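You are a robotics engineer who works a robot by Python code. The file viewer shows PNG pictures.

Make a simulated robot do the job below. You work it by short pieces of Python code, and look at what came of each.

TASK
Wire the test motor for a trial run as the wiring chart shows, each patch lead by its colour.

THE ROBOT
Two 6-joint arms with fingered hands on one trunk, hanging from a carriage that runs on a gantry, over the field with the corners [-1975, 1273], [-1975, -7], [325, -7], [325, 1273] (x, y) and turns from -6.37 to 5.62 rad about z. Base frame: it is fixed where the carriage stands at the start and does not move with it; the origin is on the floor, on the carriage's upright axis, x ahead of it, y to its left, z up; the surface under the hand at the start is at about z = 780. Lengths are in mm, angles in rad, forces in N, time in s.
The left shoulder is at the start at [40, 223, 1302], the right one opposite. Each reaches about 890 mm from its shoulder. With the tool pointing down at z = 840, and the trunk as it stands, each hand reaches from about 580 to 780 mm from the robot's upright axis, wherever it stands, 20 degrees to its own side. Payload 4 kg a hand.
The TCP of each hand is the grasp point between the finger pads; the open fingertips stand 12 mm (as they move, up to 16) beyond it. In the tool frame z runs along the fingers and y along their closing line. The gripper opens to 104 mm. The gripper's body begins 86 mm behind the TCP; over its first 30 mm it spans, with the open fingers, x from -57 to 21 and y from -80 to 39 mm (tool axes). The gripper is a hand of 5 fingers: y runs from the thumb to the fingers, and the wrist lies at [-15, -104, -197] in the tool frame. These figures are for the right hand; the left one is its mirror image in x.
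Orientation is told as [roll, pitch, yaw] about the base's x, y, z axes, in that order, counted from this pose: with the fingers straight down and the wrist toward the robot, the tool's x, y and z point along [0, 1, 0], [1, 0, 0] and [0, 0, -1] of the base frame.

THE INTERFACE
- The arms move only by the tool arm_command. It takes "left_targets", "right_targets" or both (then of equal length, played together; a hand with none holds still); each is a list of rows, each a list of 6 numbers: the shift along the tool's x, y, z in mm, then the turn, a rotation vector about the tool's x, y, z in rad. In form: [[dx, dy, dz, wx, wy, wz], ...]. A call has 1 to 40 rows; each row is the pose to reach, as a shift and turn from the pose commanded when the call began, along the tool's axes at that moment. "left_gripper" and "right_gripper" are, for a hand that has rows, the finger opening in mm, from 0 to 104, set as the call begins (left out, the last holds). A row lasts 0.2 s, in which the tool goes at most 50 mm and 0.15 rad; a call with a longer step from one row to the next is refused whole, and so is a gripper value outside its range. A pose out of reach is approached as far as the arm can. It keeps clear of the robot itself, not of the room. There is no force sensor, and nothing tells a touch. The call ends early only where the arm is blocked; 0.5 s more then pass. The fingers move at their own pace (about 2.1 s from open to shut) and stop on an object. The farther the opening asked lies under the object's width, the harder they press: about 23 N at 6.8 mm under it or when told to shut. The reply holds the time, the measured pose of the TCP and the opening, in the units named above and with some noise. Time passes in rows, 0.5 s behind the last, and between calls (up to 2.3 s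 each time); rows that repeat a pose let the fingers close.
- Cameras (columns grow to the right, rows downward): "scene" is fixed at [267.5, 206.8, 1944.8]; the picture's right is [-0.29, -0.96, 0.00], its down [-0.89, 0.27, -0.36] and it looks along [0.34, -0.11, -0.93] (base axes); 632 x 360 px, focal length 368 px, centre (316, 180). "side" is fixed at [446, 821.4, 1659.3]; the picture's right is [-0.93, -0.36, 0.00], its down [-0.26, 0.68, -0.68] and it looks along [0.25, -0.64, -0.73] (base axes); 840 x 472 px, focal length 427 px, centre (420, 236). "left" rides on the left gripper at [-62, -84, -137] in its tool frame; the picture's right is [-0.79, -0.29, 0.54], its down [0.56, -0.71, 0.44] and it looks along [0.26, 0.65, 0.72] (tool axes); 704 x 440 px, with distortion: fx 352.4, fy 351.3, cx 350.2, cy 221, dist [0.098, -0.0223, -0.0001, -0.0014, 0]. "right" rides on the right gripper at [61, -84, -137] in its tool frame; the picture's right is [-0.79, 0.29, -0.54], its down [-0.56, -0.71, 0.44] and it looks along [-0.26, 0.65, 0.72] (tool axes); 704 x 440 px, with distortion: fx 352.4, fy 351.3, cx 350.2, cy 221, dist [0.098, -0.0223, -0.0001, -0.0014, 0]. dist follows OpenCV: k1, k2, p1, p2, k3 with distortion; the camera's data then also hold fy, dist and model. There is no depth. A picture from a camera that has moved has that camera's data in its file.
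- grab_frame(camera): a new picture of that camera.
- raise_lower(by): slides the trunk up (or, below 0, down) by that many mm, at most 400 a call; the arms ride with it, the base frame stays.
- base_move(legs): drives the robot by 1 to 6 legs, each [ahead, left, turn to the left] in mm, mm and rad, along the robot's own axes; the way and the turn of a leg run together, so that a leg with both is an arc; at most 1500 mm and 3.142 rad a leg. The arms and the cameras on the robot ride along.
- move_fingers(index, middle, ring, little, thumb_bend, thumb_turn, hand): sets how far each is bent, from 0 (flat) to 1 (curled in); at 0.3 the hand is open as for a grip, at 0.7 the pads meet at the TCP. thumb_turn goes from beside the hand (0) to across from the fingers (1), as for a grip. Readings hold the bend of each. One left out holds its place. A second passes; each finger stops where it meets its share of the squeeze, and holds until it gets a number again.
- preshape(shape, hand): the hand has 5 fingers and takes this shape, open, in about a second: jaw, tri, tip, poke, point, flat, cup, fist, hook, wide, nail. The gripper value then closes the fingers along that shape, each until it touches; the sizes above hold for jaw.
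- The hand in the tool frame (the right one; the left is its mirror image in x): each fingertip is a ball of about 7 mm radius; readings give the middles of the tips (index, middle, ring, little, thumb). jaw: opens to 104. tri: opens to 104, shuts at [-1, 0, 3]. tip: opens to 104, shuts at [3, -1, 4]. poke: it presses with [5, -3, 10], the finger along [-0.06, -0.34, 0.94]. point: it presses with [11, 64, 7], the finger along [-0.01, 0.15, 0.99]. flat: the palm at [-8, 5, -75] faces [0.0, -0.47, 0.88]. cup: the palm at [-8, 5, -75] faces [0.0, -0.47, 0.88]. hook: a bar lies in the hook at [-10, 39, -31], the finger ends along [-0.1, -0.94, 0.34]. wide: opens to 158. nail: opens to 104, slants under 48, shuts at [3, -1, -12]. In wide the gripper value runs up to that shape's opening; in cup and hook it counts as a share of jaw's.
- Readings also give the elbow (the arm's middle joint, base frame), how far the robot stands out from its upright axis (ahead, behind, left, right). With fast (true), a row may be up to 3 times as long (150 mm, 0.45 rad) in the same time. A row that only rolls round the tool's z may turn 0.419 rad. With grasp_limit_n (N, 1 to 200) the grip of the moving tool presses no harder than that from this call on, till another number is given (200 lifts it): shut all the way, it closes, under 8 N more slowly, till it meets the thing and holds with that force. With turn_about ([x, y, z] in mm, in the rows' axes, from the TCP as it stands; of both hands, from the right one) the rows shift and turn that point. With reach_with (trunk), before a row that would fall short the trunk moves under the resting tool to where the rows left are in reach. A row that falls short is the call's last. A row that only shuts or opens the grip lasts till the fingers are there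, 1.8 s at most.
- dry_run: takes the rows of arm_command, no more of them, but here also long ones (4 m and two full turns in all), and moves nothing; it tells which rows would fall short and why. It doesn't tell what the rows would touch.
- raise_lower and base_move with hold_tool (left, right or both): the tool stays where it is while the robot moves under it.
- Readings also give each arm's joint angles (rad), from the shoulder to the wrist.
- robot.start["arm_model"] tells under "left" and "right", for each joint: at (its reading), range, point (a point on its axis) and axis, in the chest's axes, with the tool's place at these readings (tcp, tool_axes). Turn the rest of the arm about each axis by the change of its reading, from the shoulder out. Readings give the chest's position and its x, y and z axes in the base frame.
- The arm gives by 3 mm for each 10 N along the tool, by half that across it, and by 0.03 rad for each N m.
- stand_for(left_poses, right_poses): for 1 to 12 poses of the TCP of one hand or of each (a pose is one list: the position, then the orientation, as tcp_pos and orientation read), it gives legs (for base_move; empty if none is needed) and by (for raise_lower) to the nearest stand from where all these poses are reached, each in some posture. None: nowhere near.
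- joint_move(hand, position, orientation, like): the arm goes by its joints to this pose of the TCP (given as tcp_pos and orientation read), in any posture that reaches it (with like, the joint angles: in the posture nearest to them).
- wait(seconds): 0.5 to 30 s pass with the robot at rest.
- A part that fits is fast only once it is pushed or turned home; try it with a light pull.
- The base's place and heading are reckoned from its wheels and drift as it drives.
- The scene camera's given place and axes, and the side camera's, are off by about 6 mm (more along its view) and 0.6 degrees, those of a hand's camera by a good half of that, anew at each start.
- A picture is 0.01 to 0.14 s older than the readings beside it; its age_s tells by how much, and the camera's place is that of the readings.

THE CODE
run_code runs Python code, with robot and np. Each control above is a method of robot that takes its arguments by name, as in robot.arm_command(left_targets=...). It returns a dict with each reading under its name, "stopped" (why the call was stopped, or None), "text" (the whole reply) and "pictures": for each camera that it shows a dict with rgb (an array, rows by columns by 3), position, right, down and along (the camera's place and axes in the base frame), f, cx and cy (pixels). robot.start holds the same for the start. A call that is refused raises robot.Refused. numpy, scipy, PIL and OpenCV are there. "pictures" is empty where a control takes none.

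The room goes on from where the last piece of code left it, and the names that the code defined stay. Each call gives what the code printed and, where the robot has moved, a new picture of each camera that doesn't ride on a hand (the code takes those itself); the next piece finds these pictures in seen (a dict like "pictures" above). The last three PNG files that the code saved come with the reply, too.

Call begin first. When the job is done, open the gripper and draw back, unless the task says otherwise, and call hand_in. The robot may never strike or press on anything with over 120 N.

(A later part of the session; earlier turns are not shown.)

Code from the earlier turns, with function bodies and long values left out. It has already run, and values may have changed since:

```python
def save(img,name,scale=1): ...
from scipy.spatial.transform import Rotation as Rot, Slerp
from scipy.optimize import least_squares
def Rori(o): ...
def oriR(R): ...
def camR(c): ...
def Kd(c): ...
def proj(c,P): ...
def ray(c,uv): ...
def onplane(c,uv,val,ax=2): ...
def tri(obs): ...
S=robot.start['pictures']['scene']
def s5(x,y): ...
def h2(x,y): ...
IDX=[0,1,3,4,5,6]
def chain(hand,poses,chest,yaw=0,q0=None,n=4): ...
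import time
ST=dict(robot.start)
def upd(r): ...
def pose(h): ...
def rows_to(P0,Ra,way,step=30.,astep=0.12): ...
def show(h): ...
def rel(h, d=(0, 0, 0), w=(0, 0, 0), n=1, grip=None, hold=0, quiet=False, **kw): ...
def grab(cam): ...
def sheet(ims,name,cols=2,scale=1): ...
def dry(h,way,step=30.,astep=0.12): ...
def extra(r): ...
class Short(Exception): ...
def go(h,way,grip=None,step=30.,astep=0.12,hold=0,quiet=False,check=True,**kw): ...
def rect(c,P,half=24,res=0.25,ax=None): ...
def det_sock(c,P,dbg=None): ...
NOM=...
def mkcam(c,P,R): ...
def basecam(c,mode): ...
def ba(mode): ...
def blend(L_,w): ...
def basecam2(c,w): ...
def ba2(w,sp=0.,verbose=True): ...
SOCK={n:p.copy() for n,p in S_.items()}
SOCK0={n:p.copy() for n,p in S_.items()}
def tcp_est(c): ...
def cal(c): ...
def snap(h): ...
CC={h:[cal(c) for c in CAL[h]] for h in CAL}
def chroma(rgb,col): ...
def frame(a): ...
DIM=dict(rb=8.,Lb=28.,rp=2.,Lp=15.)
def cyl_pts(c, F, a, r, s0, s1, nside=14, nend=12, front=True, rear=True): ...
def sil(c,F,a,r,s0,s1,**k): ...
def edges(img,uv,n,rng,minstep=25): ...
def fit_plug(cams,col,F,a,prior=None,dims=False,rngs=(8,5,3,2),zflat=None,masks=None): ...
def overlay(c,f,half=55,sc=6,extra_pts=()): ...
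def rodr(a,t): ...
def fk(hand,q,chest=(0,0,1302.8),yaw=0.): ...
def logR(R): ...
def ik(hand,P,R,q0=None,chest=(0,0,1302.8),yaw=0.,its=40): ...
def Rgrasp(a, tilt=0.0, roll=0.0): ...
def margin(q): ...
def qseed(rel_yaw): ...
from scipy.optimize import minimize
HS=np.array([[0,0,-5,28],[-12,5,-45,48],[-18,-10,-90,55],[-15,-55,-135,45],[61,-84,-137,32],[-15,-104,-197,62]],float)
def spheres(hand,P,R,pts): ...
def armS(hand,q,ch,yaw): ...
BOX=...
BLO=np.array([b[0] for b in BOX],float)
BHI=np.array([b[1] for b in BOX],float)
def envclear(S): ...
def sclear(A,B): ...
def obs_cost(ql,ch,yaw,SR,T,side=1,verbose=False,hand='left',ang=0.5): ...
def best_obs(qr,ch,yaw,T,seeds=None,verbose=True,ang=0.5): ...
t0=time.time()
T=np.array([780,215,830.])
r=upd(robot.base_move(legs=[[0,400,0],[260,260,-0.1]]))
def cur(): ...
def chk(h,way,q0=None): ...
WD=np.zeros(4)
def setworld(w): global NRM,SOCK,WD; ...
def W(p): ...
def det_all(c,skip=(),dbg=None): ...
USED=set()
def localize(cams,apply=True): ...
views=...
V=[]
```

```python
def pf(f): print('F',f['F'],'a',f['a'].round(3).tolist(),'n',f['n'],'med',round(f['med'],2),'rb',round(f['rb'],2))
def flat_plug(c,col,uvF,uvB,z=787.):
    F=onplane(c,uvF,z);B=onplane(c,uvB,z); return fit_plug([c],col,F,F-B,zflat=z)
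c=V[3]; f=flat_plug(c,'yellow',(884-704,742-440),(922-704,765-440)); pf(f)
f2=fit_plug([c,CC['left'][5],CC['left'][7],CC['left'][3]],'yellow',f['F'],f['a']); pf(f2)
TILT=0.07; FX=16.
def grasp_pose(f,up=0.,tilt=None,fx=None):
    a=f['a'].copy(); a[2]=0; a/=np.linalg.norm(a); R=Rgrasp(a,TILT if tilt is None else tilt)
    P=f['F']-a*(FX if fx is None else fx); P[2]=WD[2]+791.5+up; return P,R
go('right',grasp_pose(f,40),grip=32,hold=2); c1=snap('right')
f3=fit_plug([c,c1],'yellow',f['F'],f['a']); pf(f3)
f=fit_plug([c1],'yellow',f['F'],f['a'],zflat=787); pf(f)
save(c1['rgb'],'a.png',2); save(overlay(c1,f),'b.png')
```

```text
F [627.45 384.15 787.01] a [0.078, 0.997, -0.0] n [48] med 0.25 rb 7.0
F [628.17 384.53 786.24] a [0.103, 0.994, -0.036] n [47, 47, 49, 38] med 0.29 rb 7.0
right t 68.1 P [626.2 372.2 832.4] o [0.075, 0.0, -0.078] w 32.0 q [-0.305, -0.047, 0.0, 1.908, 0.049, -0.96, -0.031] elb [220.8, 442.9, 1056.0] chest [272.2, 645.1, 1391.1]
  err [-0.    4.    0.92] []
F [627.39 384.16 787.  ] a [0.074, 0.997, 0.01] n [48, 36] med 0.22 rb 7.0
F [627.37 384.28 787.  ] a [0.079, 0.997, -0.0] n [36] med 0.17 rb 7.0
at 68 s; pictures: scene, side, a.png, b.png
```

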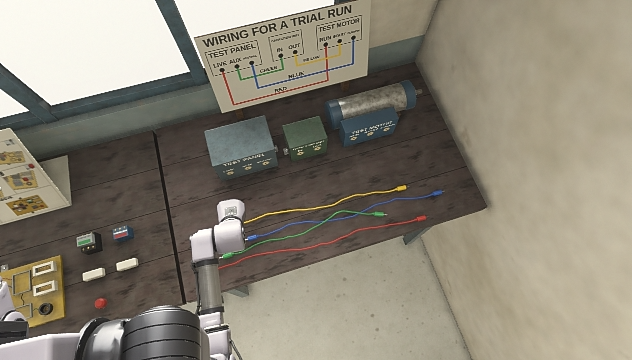

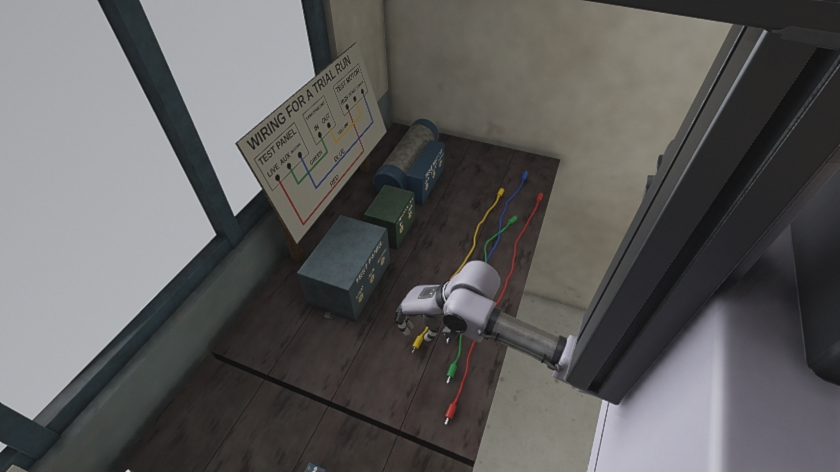

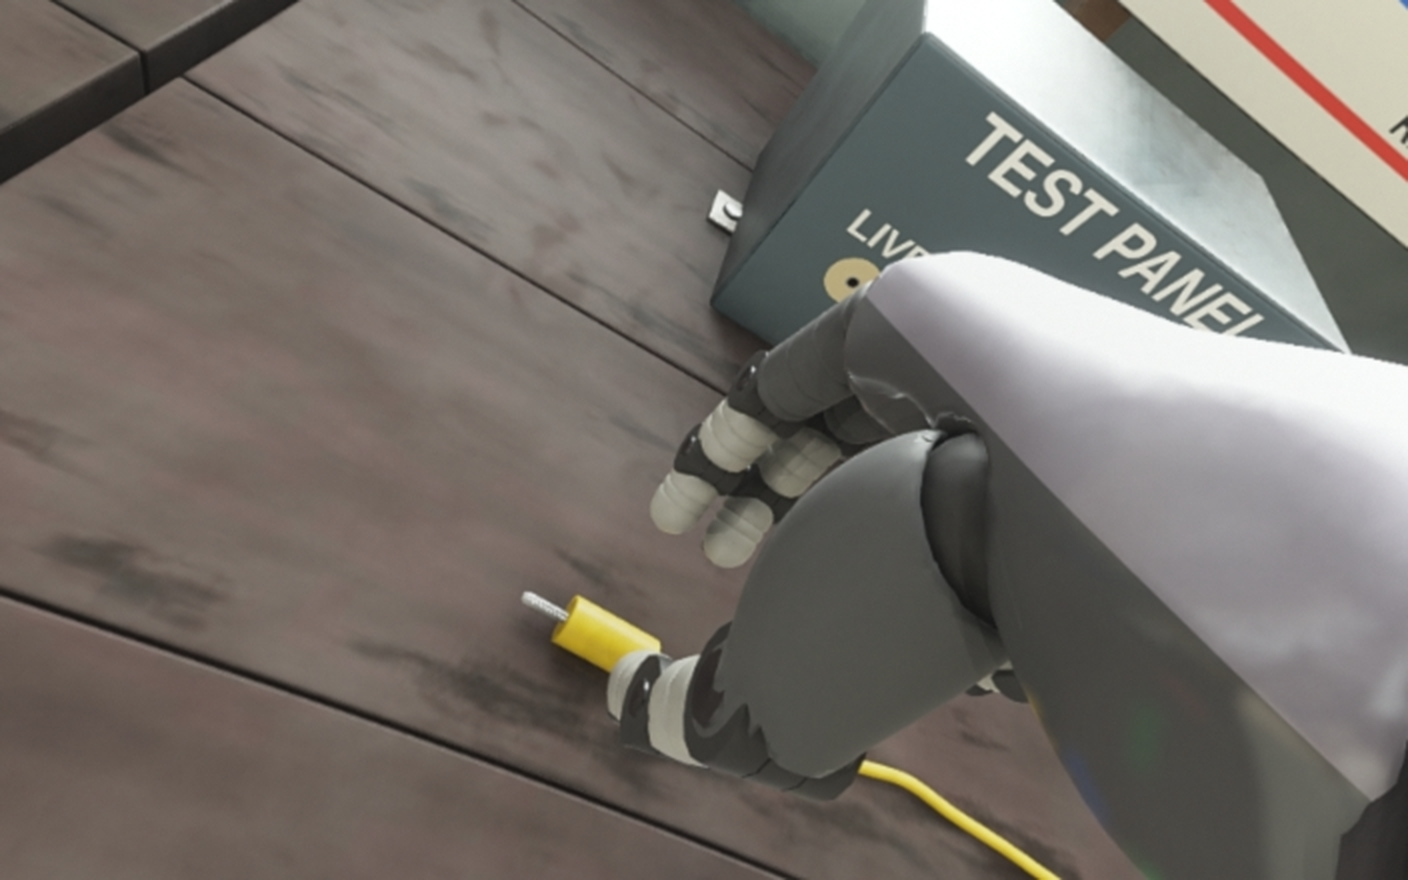

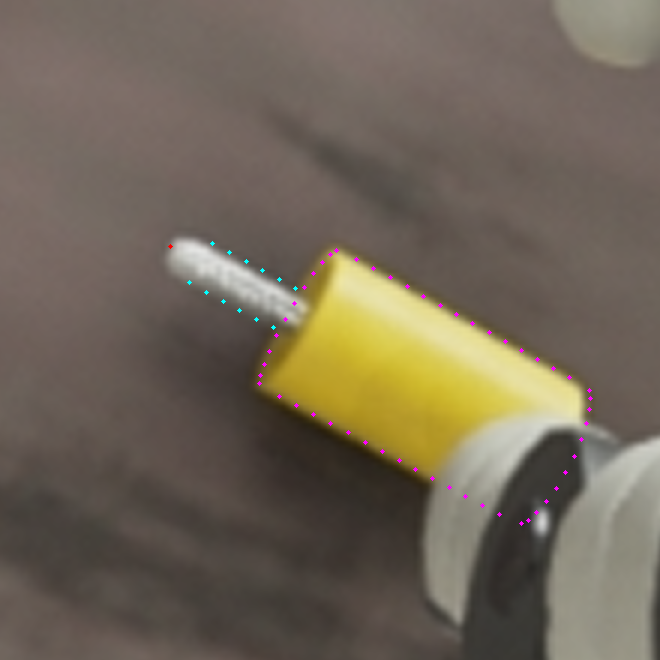

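```python
def vis_tcp(c,f0):
    g=fit_plug([c],'yellow',f0['F'],f0['a'],zflat=787,rngs=(4,2)); P,R=c['T']; return P-(g['F']-f0['F'])
c=snap('right'); p0=vis_tcp(c,f); T0=c['T'][0]; m0=pose('right')[0]; acc=np.zeros(3)
for d in [(0,0,0),(1,0,0),(1,0,0),(-1,0,0),(-1,0,0),(0,-1,0),(0,-1,0),(0,-2,0),(0,1,0),(0,0,-5),(0,0,-5),(0,0,10),(-10,0,0),(10,0,0)]:
    rel('right',d,n=1,hold=1,quiet=True); acc+=d; c=snap('right')
    print(d,'cmd',acc,'vis-cmd',vis_tcp(c,f)-p0-acc,'blend-cmd',c['T'][0]-T0-acc,'tcp-cmd',pose('right')[0]-m0-acc)
```

```text
(0, 0, 0) cmd [0. 0. 0.] vis-cmd [-0.1   0.05 -0.01] blend-cmd [-0.11  0.05 -0.01] tcp-cmd [-0.1  0.   0. ]
(1, 0, 0) cmd [1. 0. 0.] vis-cmd [0.33 0.84 0.85] blend-cmd [0.1  0.23 0.85] tcp-cmd [ 0.9 -1.   0.3]
(1, 0, 0) cmd [2. 0. 0.] vis-cmd [0.31 0.63 0.6 ] blend-cmd [0.   0.62 0.61] tcp-cmd [ 0.5 -0.5  0.5]
(-1, 0, 0) cmd [1. 0. 0.] vis-cmd [0.27 0.84 0.69] blend-cmd [0.23 0.48 0.68] tcp-cmd [ 0.1 -1.   0.7]
(-1, 0, 0) cmd [0. 0. 0.] vis-cmd [0.28 1.16 0.95] blend-cmd [0.95 0.74 0.95] tcp-cmd [1.3 0.  0.5]
(0, -1, 0) cmd [ 0. -1.  0.] vis-cmd [-0.17  1.12  1.08] blend-cmd [-0.02  0.76  1.08] tcp-cmd [-0.2 -1.1  0.9]
(0, -1, 0) cmd [ 0. -2.  0.] vis-cmd [ 1.22  0.46 -0.44] blend-cmd [ 0.63  0.59 -0.44] tcp-cmd [ 1.  -0.9 -0.7]
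(0, -2, 0) cmd [ 0. -4.  0.] vis-cmd [0.59 0.7  2.49] blend-cmd [0.87 0.38 2.49] tcp-cmd [ 1.  -1.1  2.9]
(0, 1, 0) cmd [ 0. -3.  0.] vis-cmd [0.23 0.6  1.69] blend-cmd [-0.24 -0.07  1.69] tcp-cmd [-0.7 -1.2  0.5]
(0, 0, -5) cmd [ 0. -3. -5.] vis-cmd [-0.07  0.5   1.36] blend-cmd [0.   0.02 1.36] tcp-cmd [-0.9 -1.   1.6]
(0, 0, -5) cmd [  0.  -3. -10.] vis-cmd [0.48 0.25 0.44] blend-cmd [0.37 0.09 0.43] tcp-cmd [ 0.7 -1.1  0. ]
(0, 0, 10) cmd [ 0. -3.  0.] vis-cmd [-1.19  0.68  1.34] blend-cmd [-0.99  0.67  1.34] tcp-cmd [-0.2 -0.3  0.8]
(-10, 0, 0) cmd [-10.  -3.   0.] vis-cmd [-0.63  0.54  1.62] blend-cmd [-0.31  0.46  1.63] tcp-cmd [-0.5 -0.9  1.7]
(10, 0, 0) cmd [ 0. -3.  0.] vis-cmd [-0.53 -0.11  0.48] blend-cmd [-0.95  0.    0.48] tcp-cmd [-1.2 -1.4 -0.1]
at 76 s; pictures: scene, side
```

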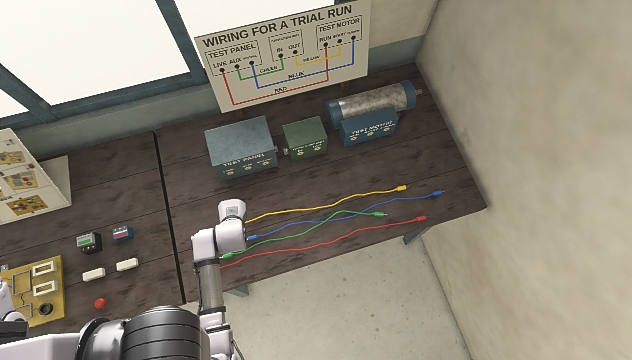

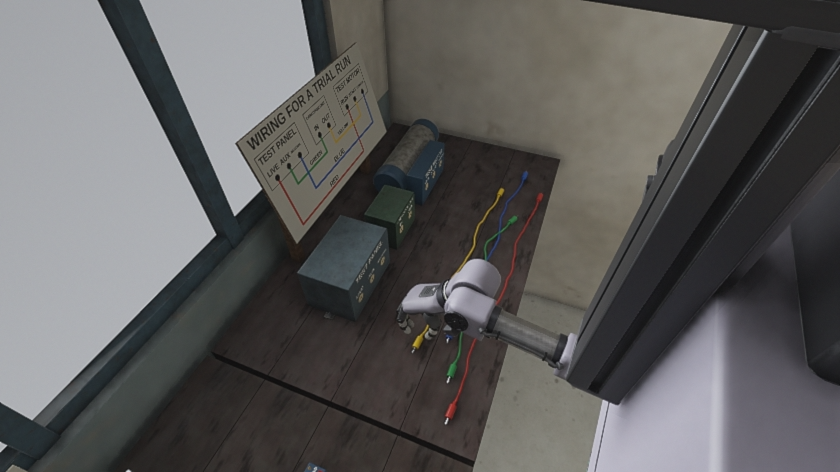

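```python
CMD={'right':(T0+acc+np.array([0.1,0.35,0.9]),c['T'][1]),'left':pose('left')}
def est(h):
    ch,yaw=cur(); P,R,_,_=fk(h,ST[h+'_joint angles'],ch,yaw); return blend([pose(h),(P,R)],(1,1))
def resync(h,w=1.0):
    CMD[h]=blend([CMD[h],est(h)],(1-w+1e-9,w))
def go(h,way,grip=None,step=30.,astep=0.12,hold=0,quiet=False,check=True,free=True,**kw):
    if isinstance(way,tuple): way=[way]
    P0,Ra=CMD[h]; rows=rows_to(P0,Ra,way,step,astep); rows+= [rows[-1]]*hold
    assert len(rows)<=40,len(rows)
    if check:
        d=robot.dry_run(**{h+'_targets':rows})
        if 'every row is in reach' not in d['text']: raise Short(d['text'].split('\n')[0])
    a={h+'_targets':rows}; a.update(kw)
    if grip is not None: a[h+'_gripper']=grip
    r=upd(robot.arm_command(**a)); CMD[h]=(np.array(way[-1][0],float),way[-1][1])
    P,R=est(h); e=P-CMD[h][0]; ea=logR(R@CMD[h][1].T); ex=[l for l in extra(r) if 'allow a turn' not in l]
    if not quiet or np.linalg.norm(e)>3.5 or ex: print(h,'t',ST['t'],'P',P,'err',e,(ea*1000).round(),'w',ST[h+'_grip_width'],'q',np.array(ST[h+'_joint angles'])[IDX],ex)
    if r['stopped'] or np.linalg.norm(e)>8: resync(h,1.0)
    elif free: resync(h,0.2)
    return r
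def rel(h,d=(0,0,0),w=(0,0,0),about=None,**kw):
    P,R=CMD[h]; Rw=Rot.from_rotvec(np.array(w,float)).as_matrix()
    if about is not None: P=about+Rw@(P-about)
    kw.setdefault('check',False); return go(h,(P+np.array(d,float),Rw@R),**kw)
def tips(h='right'): print('w',ST[h+'_grip_width'],'tips',[ST[h+'_fingertips'][i] for i in (0,1,4)])
def inhand(c,f):
    P,R=c['T']; return R.T@(f['F']-P),R.T@f['a']
go('right',grasp_pose(f,8),hold=1,step=12); c=snap('right'); g=fit_plug([c],'yellow',f['F'],f['a'],zflat=787,rngs=(4,2)); pf(g); print(inhand(c,g))
go('right',grasp_pose(g,-1),hold=1,step=3,free=False); c2=snap('right'); tips()
rel('right',grip=0,hold=2,grasp_limit_n=12,free=False); tips(); c3=snap('right')
g3=fit_plug([c3],'yellow',g['F'],g['a'],zflat=787,rngs=(4,2)); pf(g3); print(inhand(c3,g3))
sheet([overlay(c2,g),overlay(c3,g3)],'a.png')
```

```text
right t 77.1 P [625.74 367.7  799.85] err [-0.36 -0.64  0.37] [3. 1. 2.] w 32.0 q [-0.29 -0.04  1.8   0.06 -0.86 -0.04] []
F [627.59 383.78 786.99] a [0.09, 0.996, 0.0] n [46] med 0.15 rb 7.0
(array([14.44,  0.31, 14.13]), array([1.  , 0.01, 0.07]))
right t 78.1 P [626.96 368.02 791.7 ] err [0.82 0.18 1.22] [ 4. -2.  3.] w 32.4 q [-0.29 -0.04  1.76  0.05 -0.83 -0.03] []
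w 32.4 tips [[8.2, 22.3, 4.1], [-9.7, 22.7, 2.8], [0.1, -23.7, 3.0]]
right t 79.4 P [627.57 368.01 792.26] err [1.43 0.17 1.77] [ 4. -2.  3.] w 6.8 q [-0.29 -0.04  1.76  0.05 -0.83 -0.03] []
w 6.8 tips [[6.2, 9.7, 4.5], [-9.7, 10.9, 3.7], [0.1, -14.8, 3.9]]
F [625.85 384.2  787.  ] a [0.063, 0.998, 0.0] n [29] med 0.14 rb 7.0
(array([15.29, -3.62,  6.88]), array([ 1.  , -0.02,  0.07]))
at 79 s; pictures: scene, side, a.png
```

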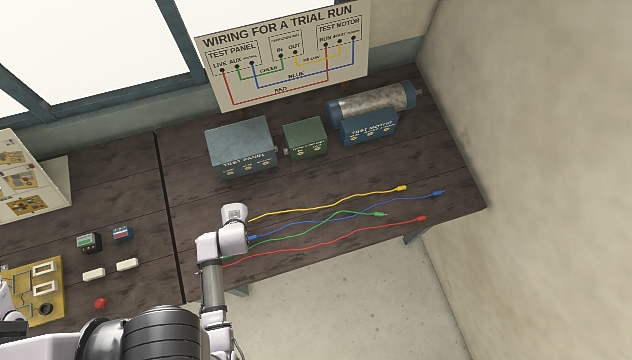

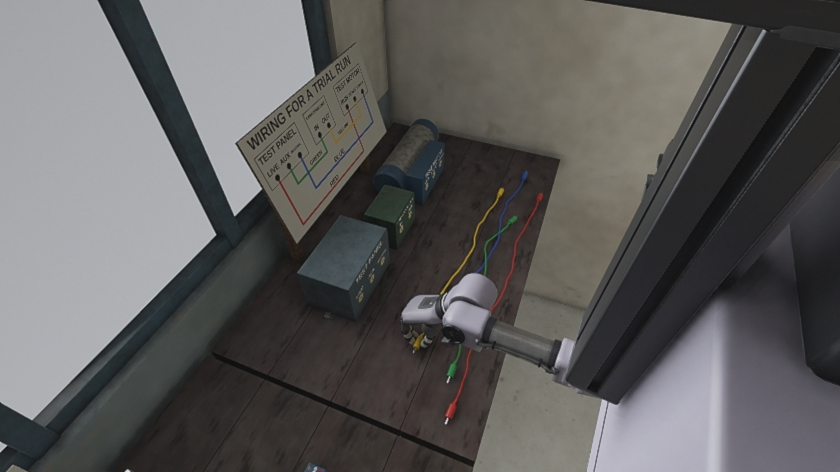

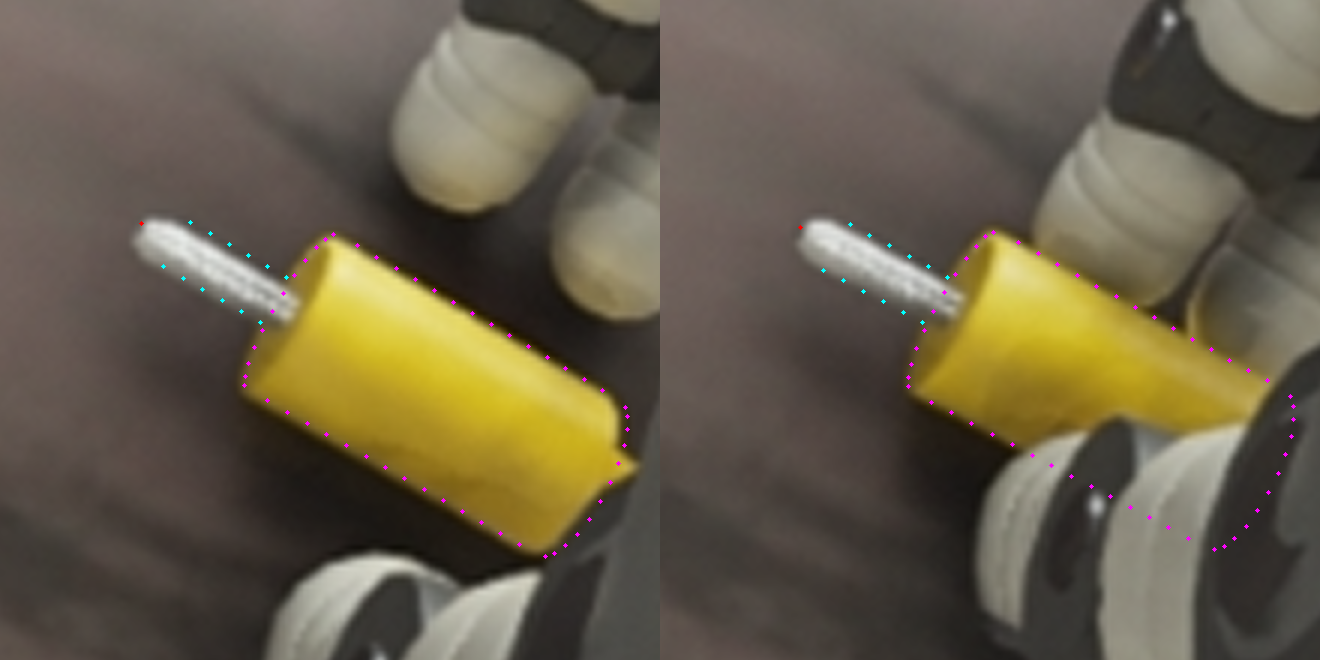

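```python
def held(c,col,Fh,ah,rngs=(6,4,2,2)):
    P,R=c['T']; return fit_plug([c],col,P+R@Fh,R@ah,rngs=rngs)
Fh,ah=inhand(c3,g3)
rel('right',(0,0,20),step=4,hold=1,free=False); tips(); c4=snap('right'); g4=held(c4,'yellow',Fh,ah); pf(g4); print(inhand(c4,g4))
rel('right',(0,0,40),step=8,hold=1,free=False); tips(); c5=snap('right'); g5=held(c5,'yellow',Fh,ah); pf(g5); print(inhand(c5,g5))
sheet([overlay(c4,g4),overlay(c5,g5)],'a.png'); save(c5['rgb'],'b.png',1.5)
```

```text
right t 80.9 P [626.2  367.25 810.02] err [ 0.05 -0.6  -0.47] [3. 1. 4.] w 9.0 q [-0.3  -0.04  1.83  0.05 -0.89 -0.02] []
w 9.0 tips [[6.2, 9.7, 4.5], [-9.7, 10.7, 3.3], [0.5, -12.8, 3.3]]
F [626.33 383.   803.46] a [0.013, 0.998, 0.058] n [30] med 0.16 rb 7.0
(array([14.57, -1.52,  7.37]), array([ 1.  , -0.07,  0.02]))
right t 82.4 P [624.59 367.88 850.43] err [-1.55  0.04 -0.05] [3. 2. 4.] w 9.0 q [-0.31 -0.04  1.97  0.04 -1.02 -0.02] []
w 9.0 tips [[6.2, 9.7, 4.5], [-9.7, 10.7, 3.3], [0.5, -12.8, 3.3]]
F [624.67 383.95 844.35] a [0.024, 0.999, 0.045] n [30] med 0.13 rb 7.0
(array([14.63, -1.45,  7.41]), array([ 1.  , -0.06,  0.03]))
at 82 s; pictures: scene, side, a.png, b.png
```

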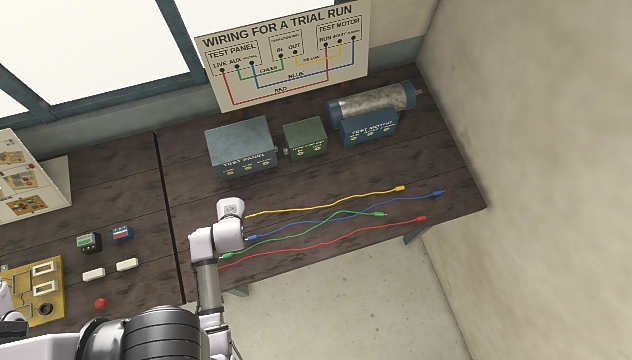

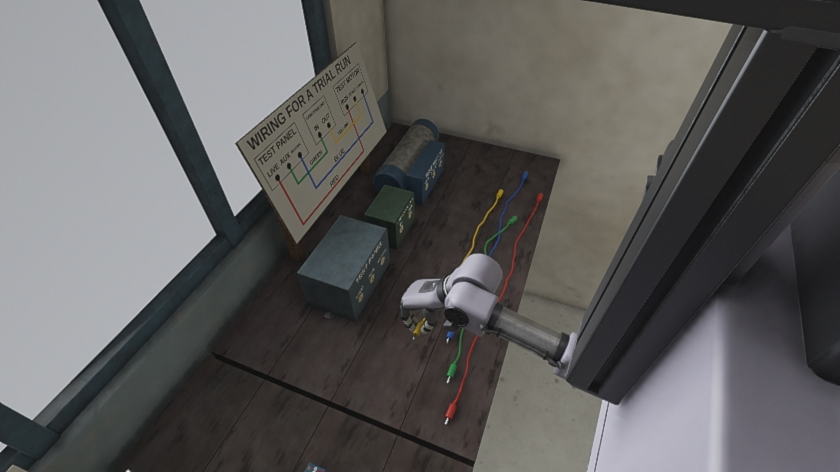

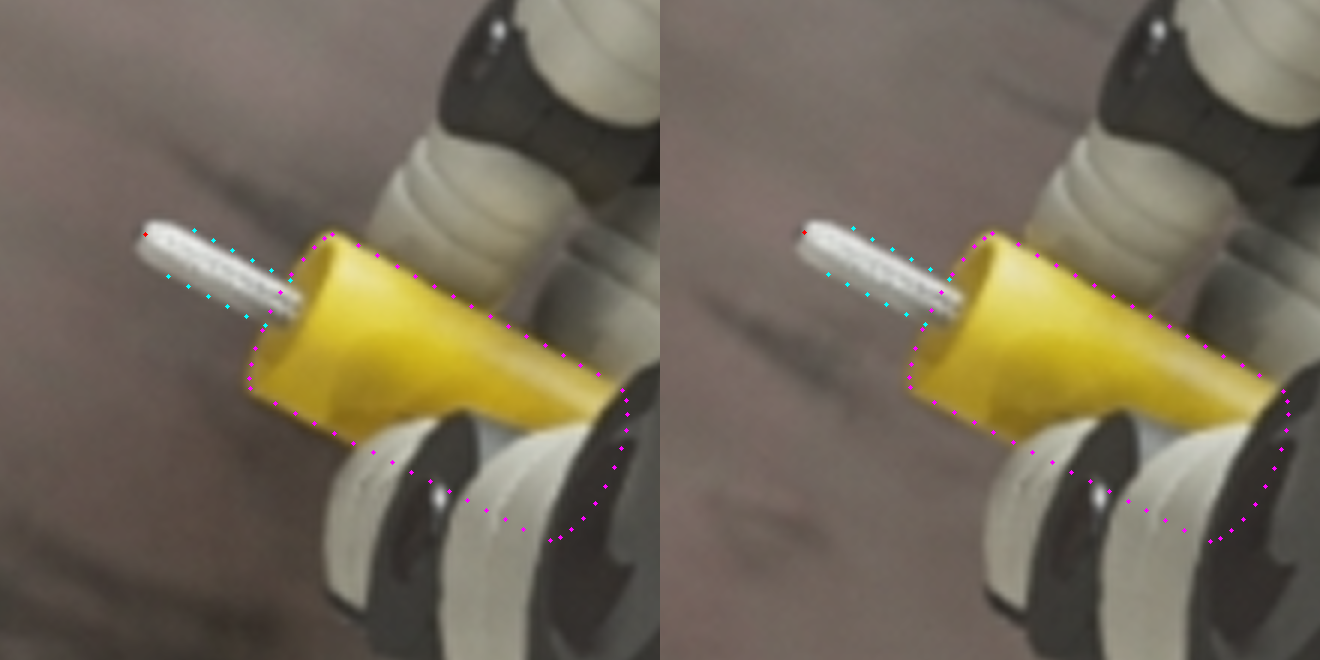

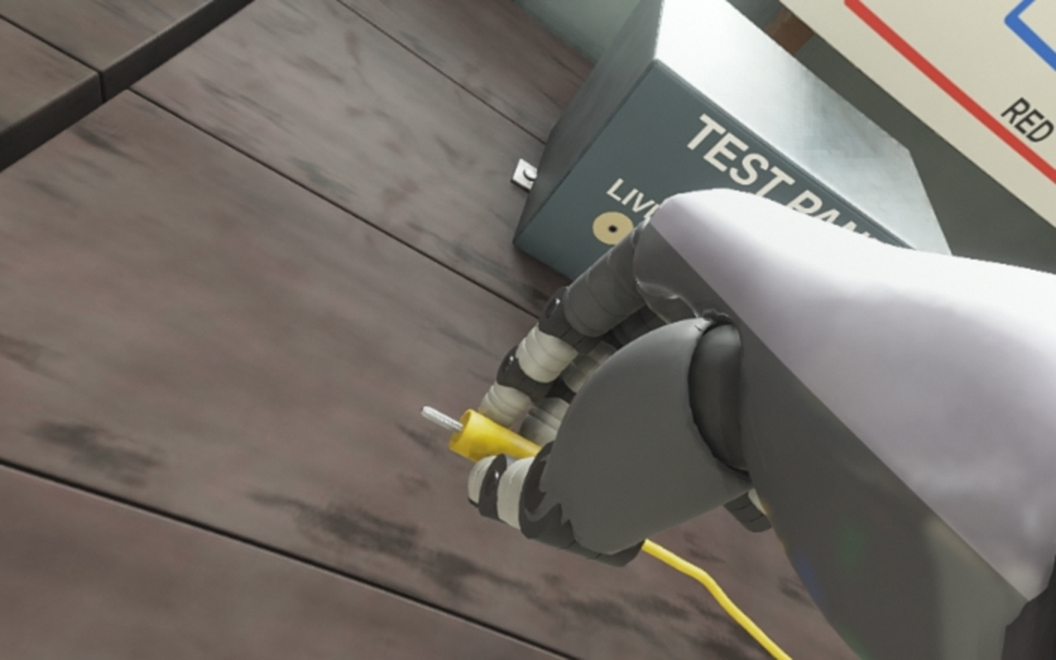

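```python
way=[((650,300,880),Rgrasp((0.5,0.87,0),TILT)),((680,180,870),Rgrasp((0.95,0.3,0),TILT,0.1)),((690,90,850),Rgrasp((1,0,0),TILT,0.2))]
chk('right',way)
go('right',way,step=20,astep=0.1,hold=1); tips()
c6=snap('right'); g6=held(c6,'yellow',*inhand(c5,g5)); pf(g6); print(inhand(c6,g6))
save(c6['rgb'],'b.png',1.5)
```

```text
q [-0.22  0.03  1.93 -0.2  -1.1   0.51] e 0.0 elb [ 243.  413. 1049.] wr [ 545.  327. 1076.] env 86.0 (np.int64(0), np.int64(7))
  q [ 0.03  0.22  1.6  -0.26 -1.37  1.24] e 0.0 elb [ 325.  340. 1056.] wr [ 627.  252. 1075.] env 69.0 (np.int64(0), np.int64(0))
  q [ 0.21  0.39  1.28 -0.05 -1.37  1.46] e 0.0 elb [ 373.  282. 1085.] wr [ 661.  153. 1063.] env 54.0 (np.int64(0), np.int64(7))
right t 86.7 P [690.17  90.42 850.38] err [0.17 0.42 0.38] [-0.  3.  5.] w 8.6 q [ 0.21  0.39  1.28 -0.05 -1.37  1.45] []
w 8.6 tips [[6.2, 9.7, 4.5], [-9.7, 10.7, 3.3], [0.5, -12.8, 3.3]]
F [704.26  90.97 835.65] a [0.999, 0.047, 0.003] n [33] med 0.07 rb 7.0
(array([12.51,  2.53, 15.62]), array([ 1.  , -0.04,  0.07]))
at 87 s; pictures: scene, side, b.png
```

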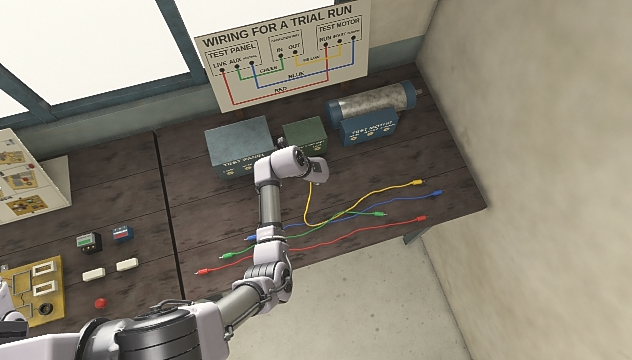

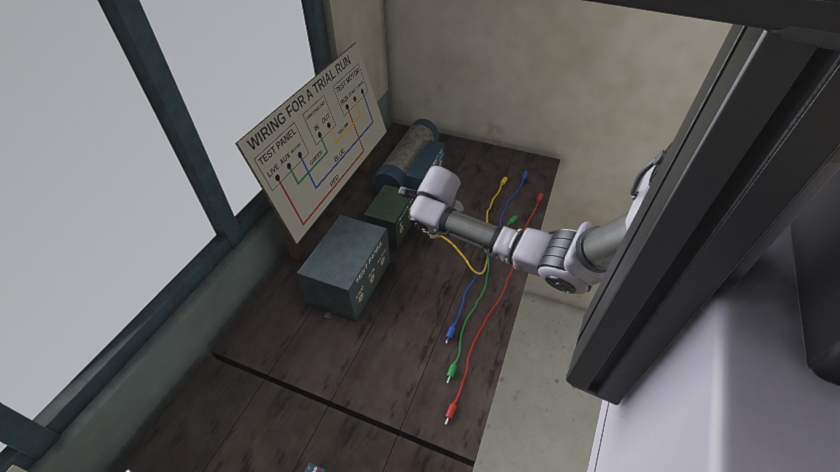

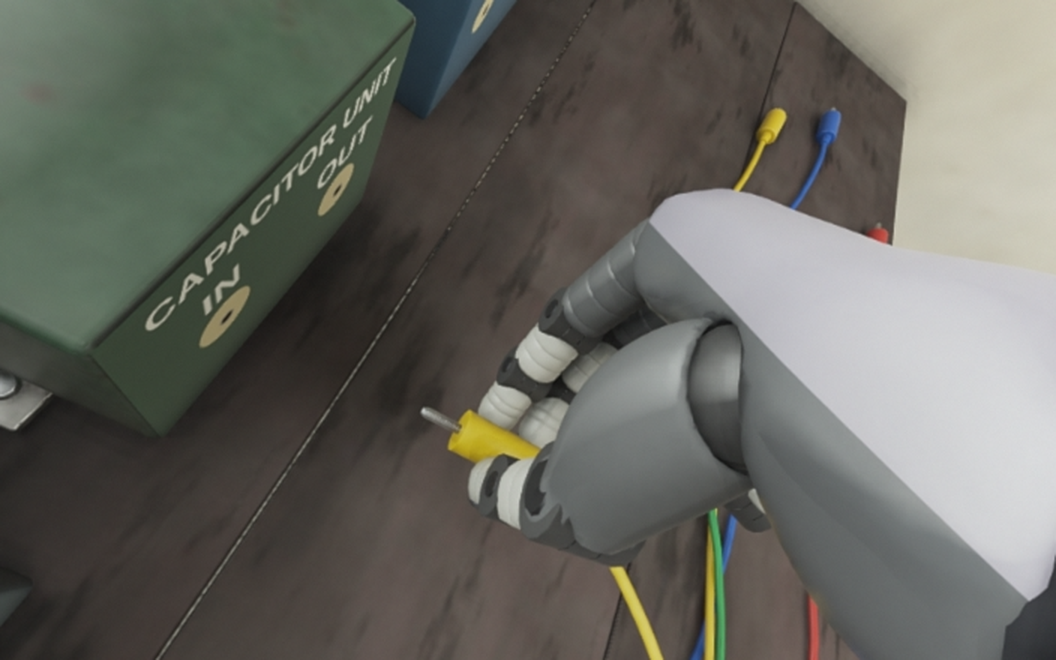

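```python
def base_to(x,y,psi,hold=None):
    ch,yaw=cur(); d=rodr((0,0,1),-yaw)@np.array([x-ch[0],y-ch[1],0]); legs=[]
    if np.hypot(d[0],d[1])>4: legs.append([float(d[0]),float(d[1]),0.])
    if abs(psi-yaw)>0.01: legs.append([0.,0.,float(psi-yaw)])
    kw={'hold_tool':hold} if hold else {}
    r=upd(robot.base_move(legs=legs,**kw)); print('base',cur(),extra(r)); resync('left'); resync('right'); return r
T=SOCK['OUT']-np.array([5,0,0])
for psi,bx,by,cz in [(-0.3,250,470,1391),(-0.2,270,440,1391),(0,260,380,1391),(-0.4,270,500,1391)]:
    qr,e,_=ik('right',T+np.array([-30,0,6.]),Rgrasp((1,0,0),0.07,0.2),qseed(-1.57-psi),(bx,by,cz),psi)
    q2,e2,_=ik('right',*CMD['right'],qr,(bx,by,cz),psi)
    print(psi,bx,by,cz,'qr',qr[IDX],round(e,1),q2[IDX],round(e2,1)); b=best_obs(qr,(bx,by,cz),psi,T); print('  cost',b[0])
```

```text
-0.3 250 470 1391 qr [ 0.59 -0.1   0.73 -0.54 -1.2   1.52] 0.1 [ 0.32 -0.2   1.19 -0.62 -1.38  1.43] 0.0
  d 356.0 u [ 0.49 -0.86 -0.11] px 619.0 325.0 env 35.0 self 40.0 ql [ 0.12 -0.2   1.1   2.16 -0.99 -2.7 ] P [728. 242. 934.] o [ 0.96 -1.17 -1.86]
  cost 3.5645795114139665
-0.2 270 440 1391 qr [ 0.4  -0.06  1.06 -0.5  -1.34  1.51] 0.0 [ 0.18 -0.18  1.4  -0.61 -1.45  1.45] 0.0
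  d 404.0 u [ 0.44 -0.86 -0.24] px 621.0 355.0 env 35.0 self 66.0 ql [-0.06 -0.22  1.49  1.86 -0.85 -1.98] P [739. 285. 954.] o [-0.1  -1.2  -0.88]
  cost 4.16465582268532
0 260 380 1391 qr [ 0.24  0.01  1.29 -0.44 -1.48  1.63] 0.0 [ 0.07 -0.14  1.55 -0.59 -1.55  1.6 ] 0.0
  d 395.0 u [ 0.49 -0.86 -0.14] px 621.0 342.0 env 40.0 self 69.0 ql [ 0.04 -0.21  1.24  1.95 -1.12 -2.24] P [722. 280. 937.] o [ 0.41 -1.28 -1.35]
  cost 3.9965209536076536
-0.4 270 500 1391 qr [ 0.66 -0.13  0.61 -0.57 -1.13  1.48] 0.0 [ 0.35 -0.23  1.14 -0.63 -1.33  1.36] 0.0
  d 358.0 u [ 0.49 -0.87 -0.1 ] px 585.0 322.0 env 35.0 self 40.0 ql [ 0.07 -0.2   1.16  2.15 -0.92 -2.7 ] P [725. 237. 925.] o [ 0.87 -1.15 -1.83]
  cost 3.58602416550893
at 87 s; pictures: none, as the robot has not moved
```

```python
def qnow(h): return np.array(ST[h+'_joint angles'],float)
def pathq(h,qs,n=24):
    ch,yaw=cur(); other='left' if h=='right' else 'right'; SO=armS(other,qnow(other),ch,yaw)[3]
    way=[];me=1e9;ms=1e9; q0=qnow(h)
    for q1 in qs:
        k=max(2,int(np.ceil(np.abs(q1-q0).max()/0.12)))
        for s in np.linspace(0,1,k+1)[1:]:
            P,R,pts,S_=armS(h,q0+(q1-q0)*s,ch,yaw); way.append((P,R)); me=min(me,envclear(S_).min()); ms=min(ms,sclear(S_,SO).min())
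        q0=q1
    return way,me,ms
def goq(h,qs,minenv=15,minself=15,**kw):
    if not isinstance(qs,list): qs=[qs]
    way,me,ms=pathq(h,qs); print('path clear env',round(me),'self',round(ms),len(way))
    if me<minenv or ms<minself: raise Short('clearance')
    for i in range(0,len(way),19): r=go(h,way[i:i+19],step=45,astep=0.14,hold=1,**kw)
    return r
base_to(250,480,-0.28,hold='right'); show('right'); show('left'); tips()
ch,yaw=cur()
Rins=Rgrasp(NRM,TILT,0.2)
qr,e,_=ik('right',T+np.array([-32,0,6.]),Rins,qnow('right'),ch,yaw); print(qr,e)
b=best_obs(qr,ch,yaw,T,seeds=[[0.16,-0.2,0,1.23,1.93,-0.76,-2.09]]); print(pathq('left',[b[1]])[1:])
```

```text
base (array([ 249.6,  477.7, 1392.1]), np.float64(-0.2723385186937304)) []
right t 93.0 P [694.4  91.7 851.4] o [0.071, 0.199, -1.565] w 7.5 q [0.314, -0.169, 0.0, 1.215, -0.59, -1.386, 1.429] elb [376.6, 271.2, 1078.7] chest [249.6, 477.7, 1392.1]
left t 93.0 P [ 808.4  621.6 1069.4] o [-0.004, 0.006, -0.273] w 8.0 q [0.25, 0.089, 0.0, 2.115, 0.087, -1.723, 0.049] elb [467.2, 680.5, 1070.6] chest [249.6, 477.7, 1392.1]
w 7.5 tips [[5.9, 9.9, 3.4], [-9.7, 10.7, 3.3], [0.0, -14.6, 3.7]]
[ 0.57 -0.06  0.    0.77 -0.51 -1.22  1.51] 0.011217377940177525
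  d 359.0 u [ 0.46 -0.88 -0.11] px 620.0 339.0 env 35.0 self 40.0 ql [ 0.19 -0.21  1.    2.12 -1.07 -2.69] P [730. 243. 938.] o [ 1.03 -1.17 -1.99]
(np.float64(18.596938730086542), np.float64(8.602415804270365))
at 93 s; pictures: scene, side
```

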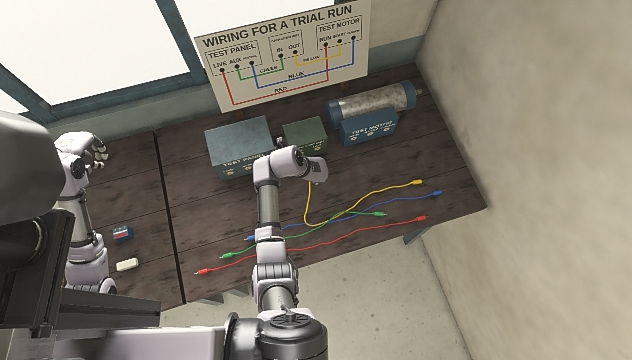

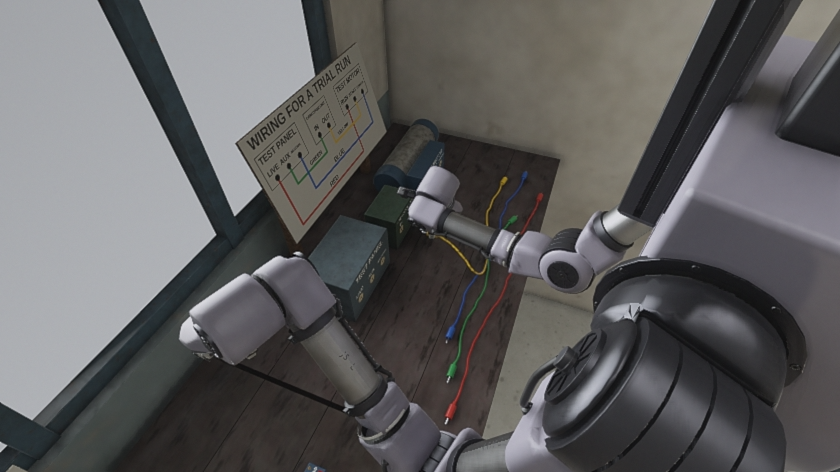

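```python
def plug_pose(tip,Fh,ah,roll=0.2,a=None):
    a=NRM if a is None else np.array(a,float)/np.linalg.norm(a); ah=ah/np.linalg.norm(ah)
    R=Rgrasp(a,TILT,roll); v=R@ah; ax=np.cross(v,a); s=np.linalg.norm(ax)
    if s>1e-9: R=rodr(ax/s,np.arcsin(s))@R
    return np.array(tip,float)-R@(Fh+ah*DIM['Lp']),R
Fh=np.array([14.6,-1.5,7.4]); ah=np.array([1,-0.04,0.06])
go('right',plug_pose(SOCK['OUT']-NRM*55,Fh,ah),step=15,hold=1); cA=snap('right')
qL=b[1].copy(); qmid=np.array([0.25,0.1,0,1.5,1.3,-1.3,-1.6]); qL1=qL.copy(); qL1[1]=-0.1
print(pathq('left',[qmid,qL1])[1:])
goq('left',[qmid,qL1]); cl=snap('left')
sheet([cA,cl],'a.png')
```

```text
right t 94.6 P [698.53  31.24 836.93] err [-1.32  0.14  1.42] [-3. -1.  4.] w 7.0 q [ 0.41 -0.05  1.04 -0.49 -1.33  1.46] []
(np.float64(-8.768920344887373), np.float64(107.01830244964592))
path clear env -9 self 107 24
Traceback (most recent call last):
  File "code24", line 11, in <module>
    goq('left',[qmid,qL1]); cl=snap('left')
    ~~~^^^^^^^^^^^^^^^^^^^
  File "code23", line 15, in goq
    if me<minenv or ms<minself: raise Short('clearance')
                                ^^^^^^^^^^^^^^^^^^^^^^^^
Short: clearance
at 95 s; pictures: scene, side
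```

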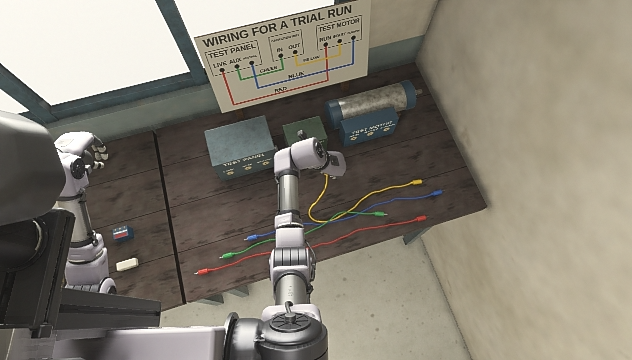

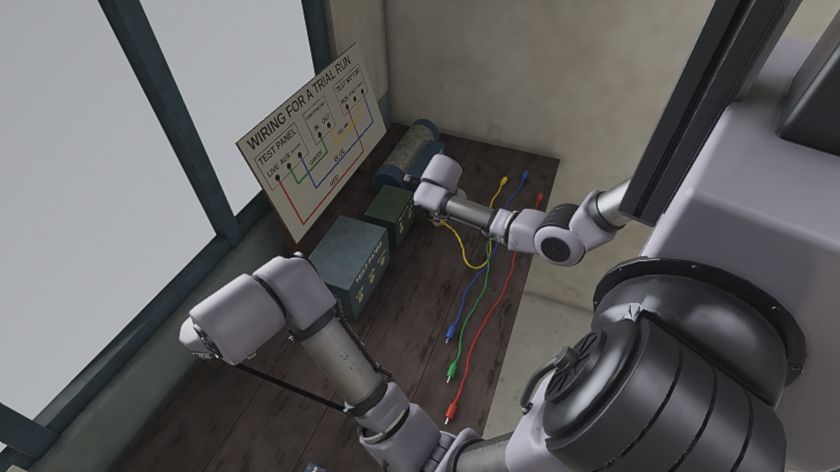

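```python
rng_=np.random.default_rng(0)
def plan(h,q1,want=35,tries=150):
    q0=qnow(h); _,me,ms=pathq(h,[q1]); best=(min(me,ms,want),0,[q1])
    if best[0]>=want: return [q1]
    for k in range(tries):
        qm=(q0+q1)/2+rng_.normal(size=7)*np.array([.25,.2,0,.35,.5,.4,.6])*rng_.uniform(0.3,1)
        if qm[1]<min(-0.15,q1[1],q0[1]) or not(0.4<qm[3]<2.3) or not(0.35<abs(qm[5])<1.9) or abs(qm[6])>2.8 or abs(qm[4])>2.7 or qm[0]<-0.6: continue
        _,me,ms=pathq(h,[qm,q1]); sc=(min(me,ms,want),-np.abs(qm-q0).max()-np.abs(q1-qm).max(),[qm,q1])
        if sc[:2]>best[:2]: best=sc
    return best[2]
qs=plan('left',qL1); print(qs,pathq('left',qs)[1:])
goq('left',qs); cl=snap('left')
sheet([cA,cl],'a.png')
```

```text
[array([ 0.19, -0.1 ,  0.  ,  1.  ,  2.12, -1.07, -2.69])] (np.float64(6.377147500784773), np.float64(104.93141651897704))
path clear env 6 self 105 23
Traceback (most recent call last):
  File "code25", line 13, in <module>
    goq('left',qs); cl=snap('left')
    ~~~^^^^^^^^^^^
  File "code23", line 15, in goq
    if me<minenv or ms<minself: raise Short('clearance')
                                ^^^^^^^^^^^^^^^^^^^^^^^^
Short: clearance
at 95 s; pictures: none, as the robot has not moved
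```

```python
ch,yaw=cur(); q0=qnow('left')
for s in np.linspace(0,1,9):
    P,R,pts,S_=armS('left',q0+(qL1-q0)*s,ch,yaw); ec=envclear(S_); print(round(s,2),P.round(),ec.min().round(),np.unravel_index(ec.argmin(),ec.shape))
print(armS('left',qL1,ch,yaw)[3].round())
```

```text
0.0 [ 807.  622. 1070.] 61.0 (np.int64(1), np.int64(8))
0.12 [ 804.  569. 1016.] 86.0 (np.int64(2), np.int64(8))
0.25 [791. 513. 972.] 77.0 (np.int64(5), np.int64(8))
0.38 [773. 457. 940.] 55.0 (np.int64(5), np.int64(8))
0.5 [754. 404. 922.] 21.0 (np.int64(0), np.int64(0))
0.62 [740. 358. 916.] 9.0 (np.int64(1), np.int64(0))
0.75 [735. 323. 917.] 13.0 (np.int64(1), np.int64(0))
0.88 [740. 303. 917.] 13.0 (np.int64(1), np.int64(0))
1.0 [751. 299. 907.] 6.0 (np.int64(1), np.int64(0))
[[ 748.  303.  909.   28.]
 [ 732.  336.  928.   48.]
 [ 712.  379.  929.   55.]
 [ 690.  432.  901.   45.]
 [ 635.  409.  845.   32.]
 [ 661.  500.  874.   62.]
 [ 431.  623. 1062.   62.]
 [ 457.  613. 1039.   62.]
 [ 483.  603. 1017.   62.]
 [ 506.  594.  997.   50.]
 [ 690.  531.  920.   58.]
 [ 598.  562.  958.   45.]]
at 95 s; pictures: none, as the robot has not moved
```

```python
def obs_cost(ql,ch,yaw,SR,T,side=1,verbose=False,hand='left',ang=0.5):
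    P,R,pts,S=armS(hand,ql,ch,yaw); p,r=NOM[hand]; C=P+R@p; Rc=R@r; v=T-C; d=np.linalg.norm(v); u=v/d; k=Rc.T@u
    px=350+352*k[0]/max(k[2],.05); py=221+351*k[1]/max(k[2],.05)
    pen=lambda x:np.maximum(x,0)**2
    c=d/100+pen(450-px)/400+pen(px-600)/400+pen(70-py)/400+pen(py-340)/400+pen(0.4-k[2])*100
    c+=20*(np.arcsin(np.clip(u[0],-1,1))-ang)**2+15*pen(-u[2]-0.4)+pen(890-C[2])/100
    ec=envclear(S); sc=sclear(S,SR); c+=pen(42-ec).sum()/100+pen(50-sc).sum()/100
    c+=300*(pen(-0.17-ql[1])+pen(0.35-ql[3])+pen(ql[3]-2.35)+pen(abs(ql[5])-1.9)+pen(abs(ql[4])-2.6)+pen(abs(ql[6])-2.5)+pen(-0.7-ql[0])+pen(0.4-abs(ql[5])))
    t=np.clip(((SR[1:,:3]-C)@u),0,d); occ=np.linalg.norm(C+t[:,None]*u-SR[1:,:3],axis=1)-SR[1:,3]; c+=pen(-occ).sum()/100
    if verbose: print('  d',d.round(),'u',u,'px',px.round(),py.round(),'env',ec.min().round(),'self',sc.min().round(),'ql',ql[IDX],'P',P.round(),'C',C.round(),'o',oriR(R))
    return c
b=best_obs(qnow('right'),ch,yaw,T,seeds=[[0.16,-0.15,0,1.23,1.93,-0.76,-2.09],[0.1,-0.1,0,1.5,1.0,-1.0,-1.0]],ang=0.55)
qs=plan('left',b[1],tries=80); print(qs,pathq('left',qs)[1:])
goq('left',qs); cl=snap('left')
sheet([cA,cl],'a.png')
```

```text
d 407.0 u [ 0.48 -0.86 -0.15] px 600.0 341.0 env 42.0 self 82.0 ql [ 0.02 -0.18  1.26  2.11 -0.92 -2.36] P [718. 287. 933.] C [583. 384. 890.] o [ 0.24 -1.26 -1.21]
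[array([ 0.07,  0.01,  0.  ,  1.53,  1.19, -1.57, -1.3 ]), array([ 0.02, -0.18,  0.  ,  1.26,  2.11, -0.92, -2.36])] (np.float64(37.806779162945176), np.float64(81.92267132239101))
path clear env 38 self 82 21
left t 100.8 P [691.83 294.31 928.65] err [-1.34 -0.64 -1.16] [1. 1. 2.] w 8.0 q [ 0.02 -0.14  1.33  1.9  -1.06 -2.12] []
left t 101.6 P [717.66 287.33 933.29] err [0.07 0.44 0.02] [-3. -2. -1.] w 8.0 q [ 0.02 -0.18  1.26  2.12 -0.92 -2.36] []
at 102 s; pictures: scene, side, a.png
```

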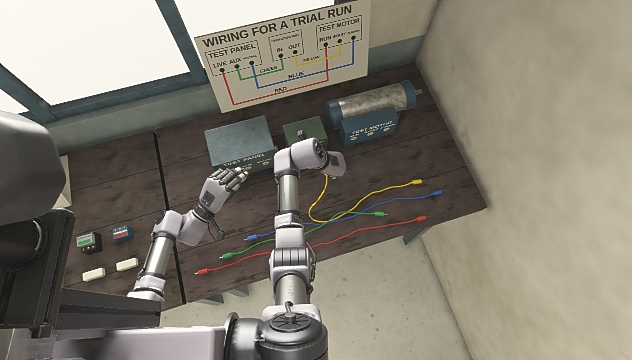

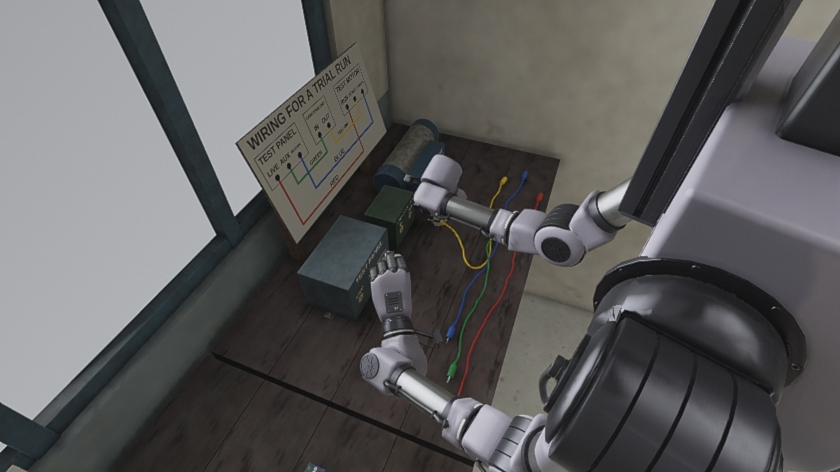

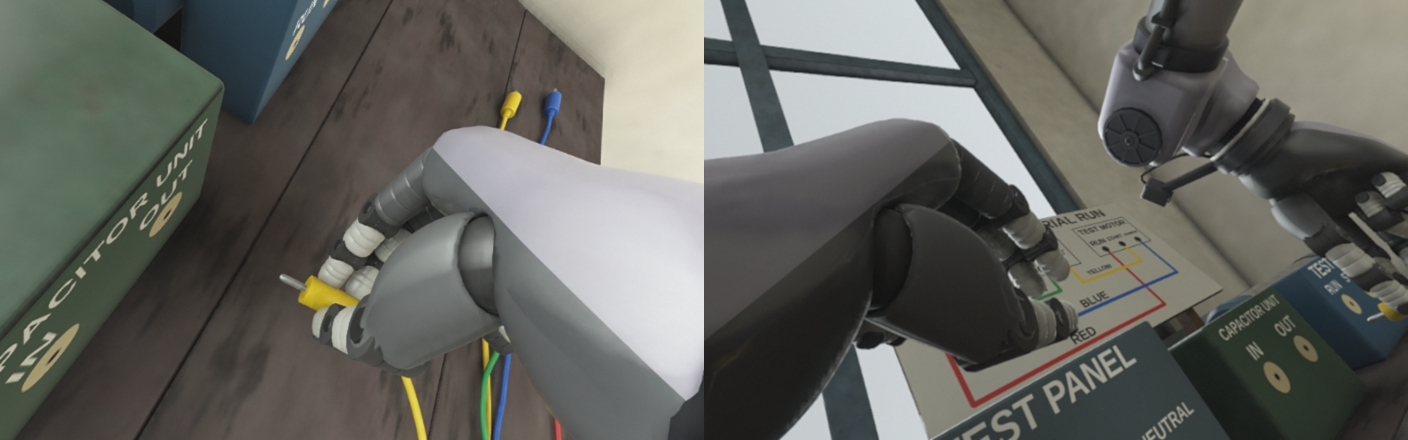

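```python
localize([cl,cA],apply=False)
def shiftcam(c,skip=(),only=None):
    # correct the camera's place so that the rings it sees fall where they should
    o=det_all(c,set(skip)|USED)
    if only: o={n:v for n,v in o.items() if n in only}
    if not o: print('no rings'); return c
    R=camR(c)
    def mk(x): return mkcam(c,c['position']+x[:3],Rot.from_rotvec(x[3:]/1000).as_matrix()@R)
    def res(x):
        d=mk(x); return np.r_[np.concatenate([proj(d,SOCK[n])[0]-uv for n,uv in o.items()])/0.1,x[:3]/1.0,x[3:]/2.5]
    s=least_squares(res,np.zeros(6),loss='soft_l1'); print('  cam fix',list(o),s.x,(s.fun[:-6]*.1).round(2)); return mk(s.x)
cl2=shiftcam(cl)
P,R=cA['T']; g=fit_plug([cA,cl2],'yellow',P+R@Fh,R@ah,rngs=(6,4,2,2)); pf(g); print(inhand(cA,g))
sheet([overlay(cA,g,44,8),overlay(cl2,g,32,11)],'a.png')
```

```text
world [-0.67  0.44  0.05] 0.0009 rms 0.17 [['IN', 'OUT', 'RUN'], ['IN', 'OUT', 'RUN']]
  cam fix ['IN', 'OUT', 'RUN'] [-0.26 -0.27 -0.   -0.37  0.09 -0.1 ] [-0.04 -0.03  0.09  0.05 -0.03 -0.01]
F [714.76  35.21 830.33] a [1.0, 0.02, -0.009] n [29, 17] med 0.23 rb 7.0
(array([14.77, -3.36,  7.7 ]), array([ 1.  , -0.05,  0.07]))
at 102 s; pictures: a.png
```

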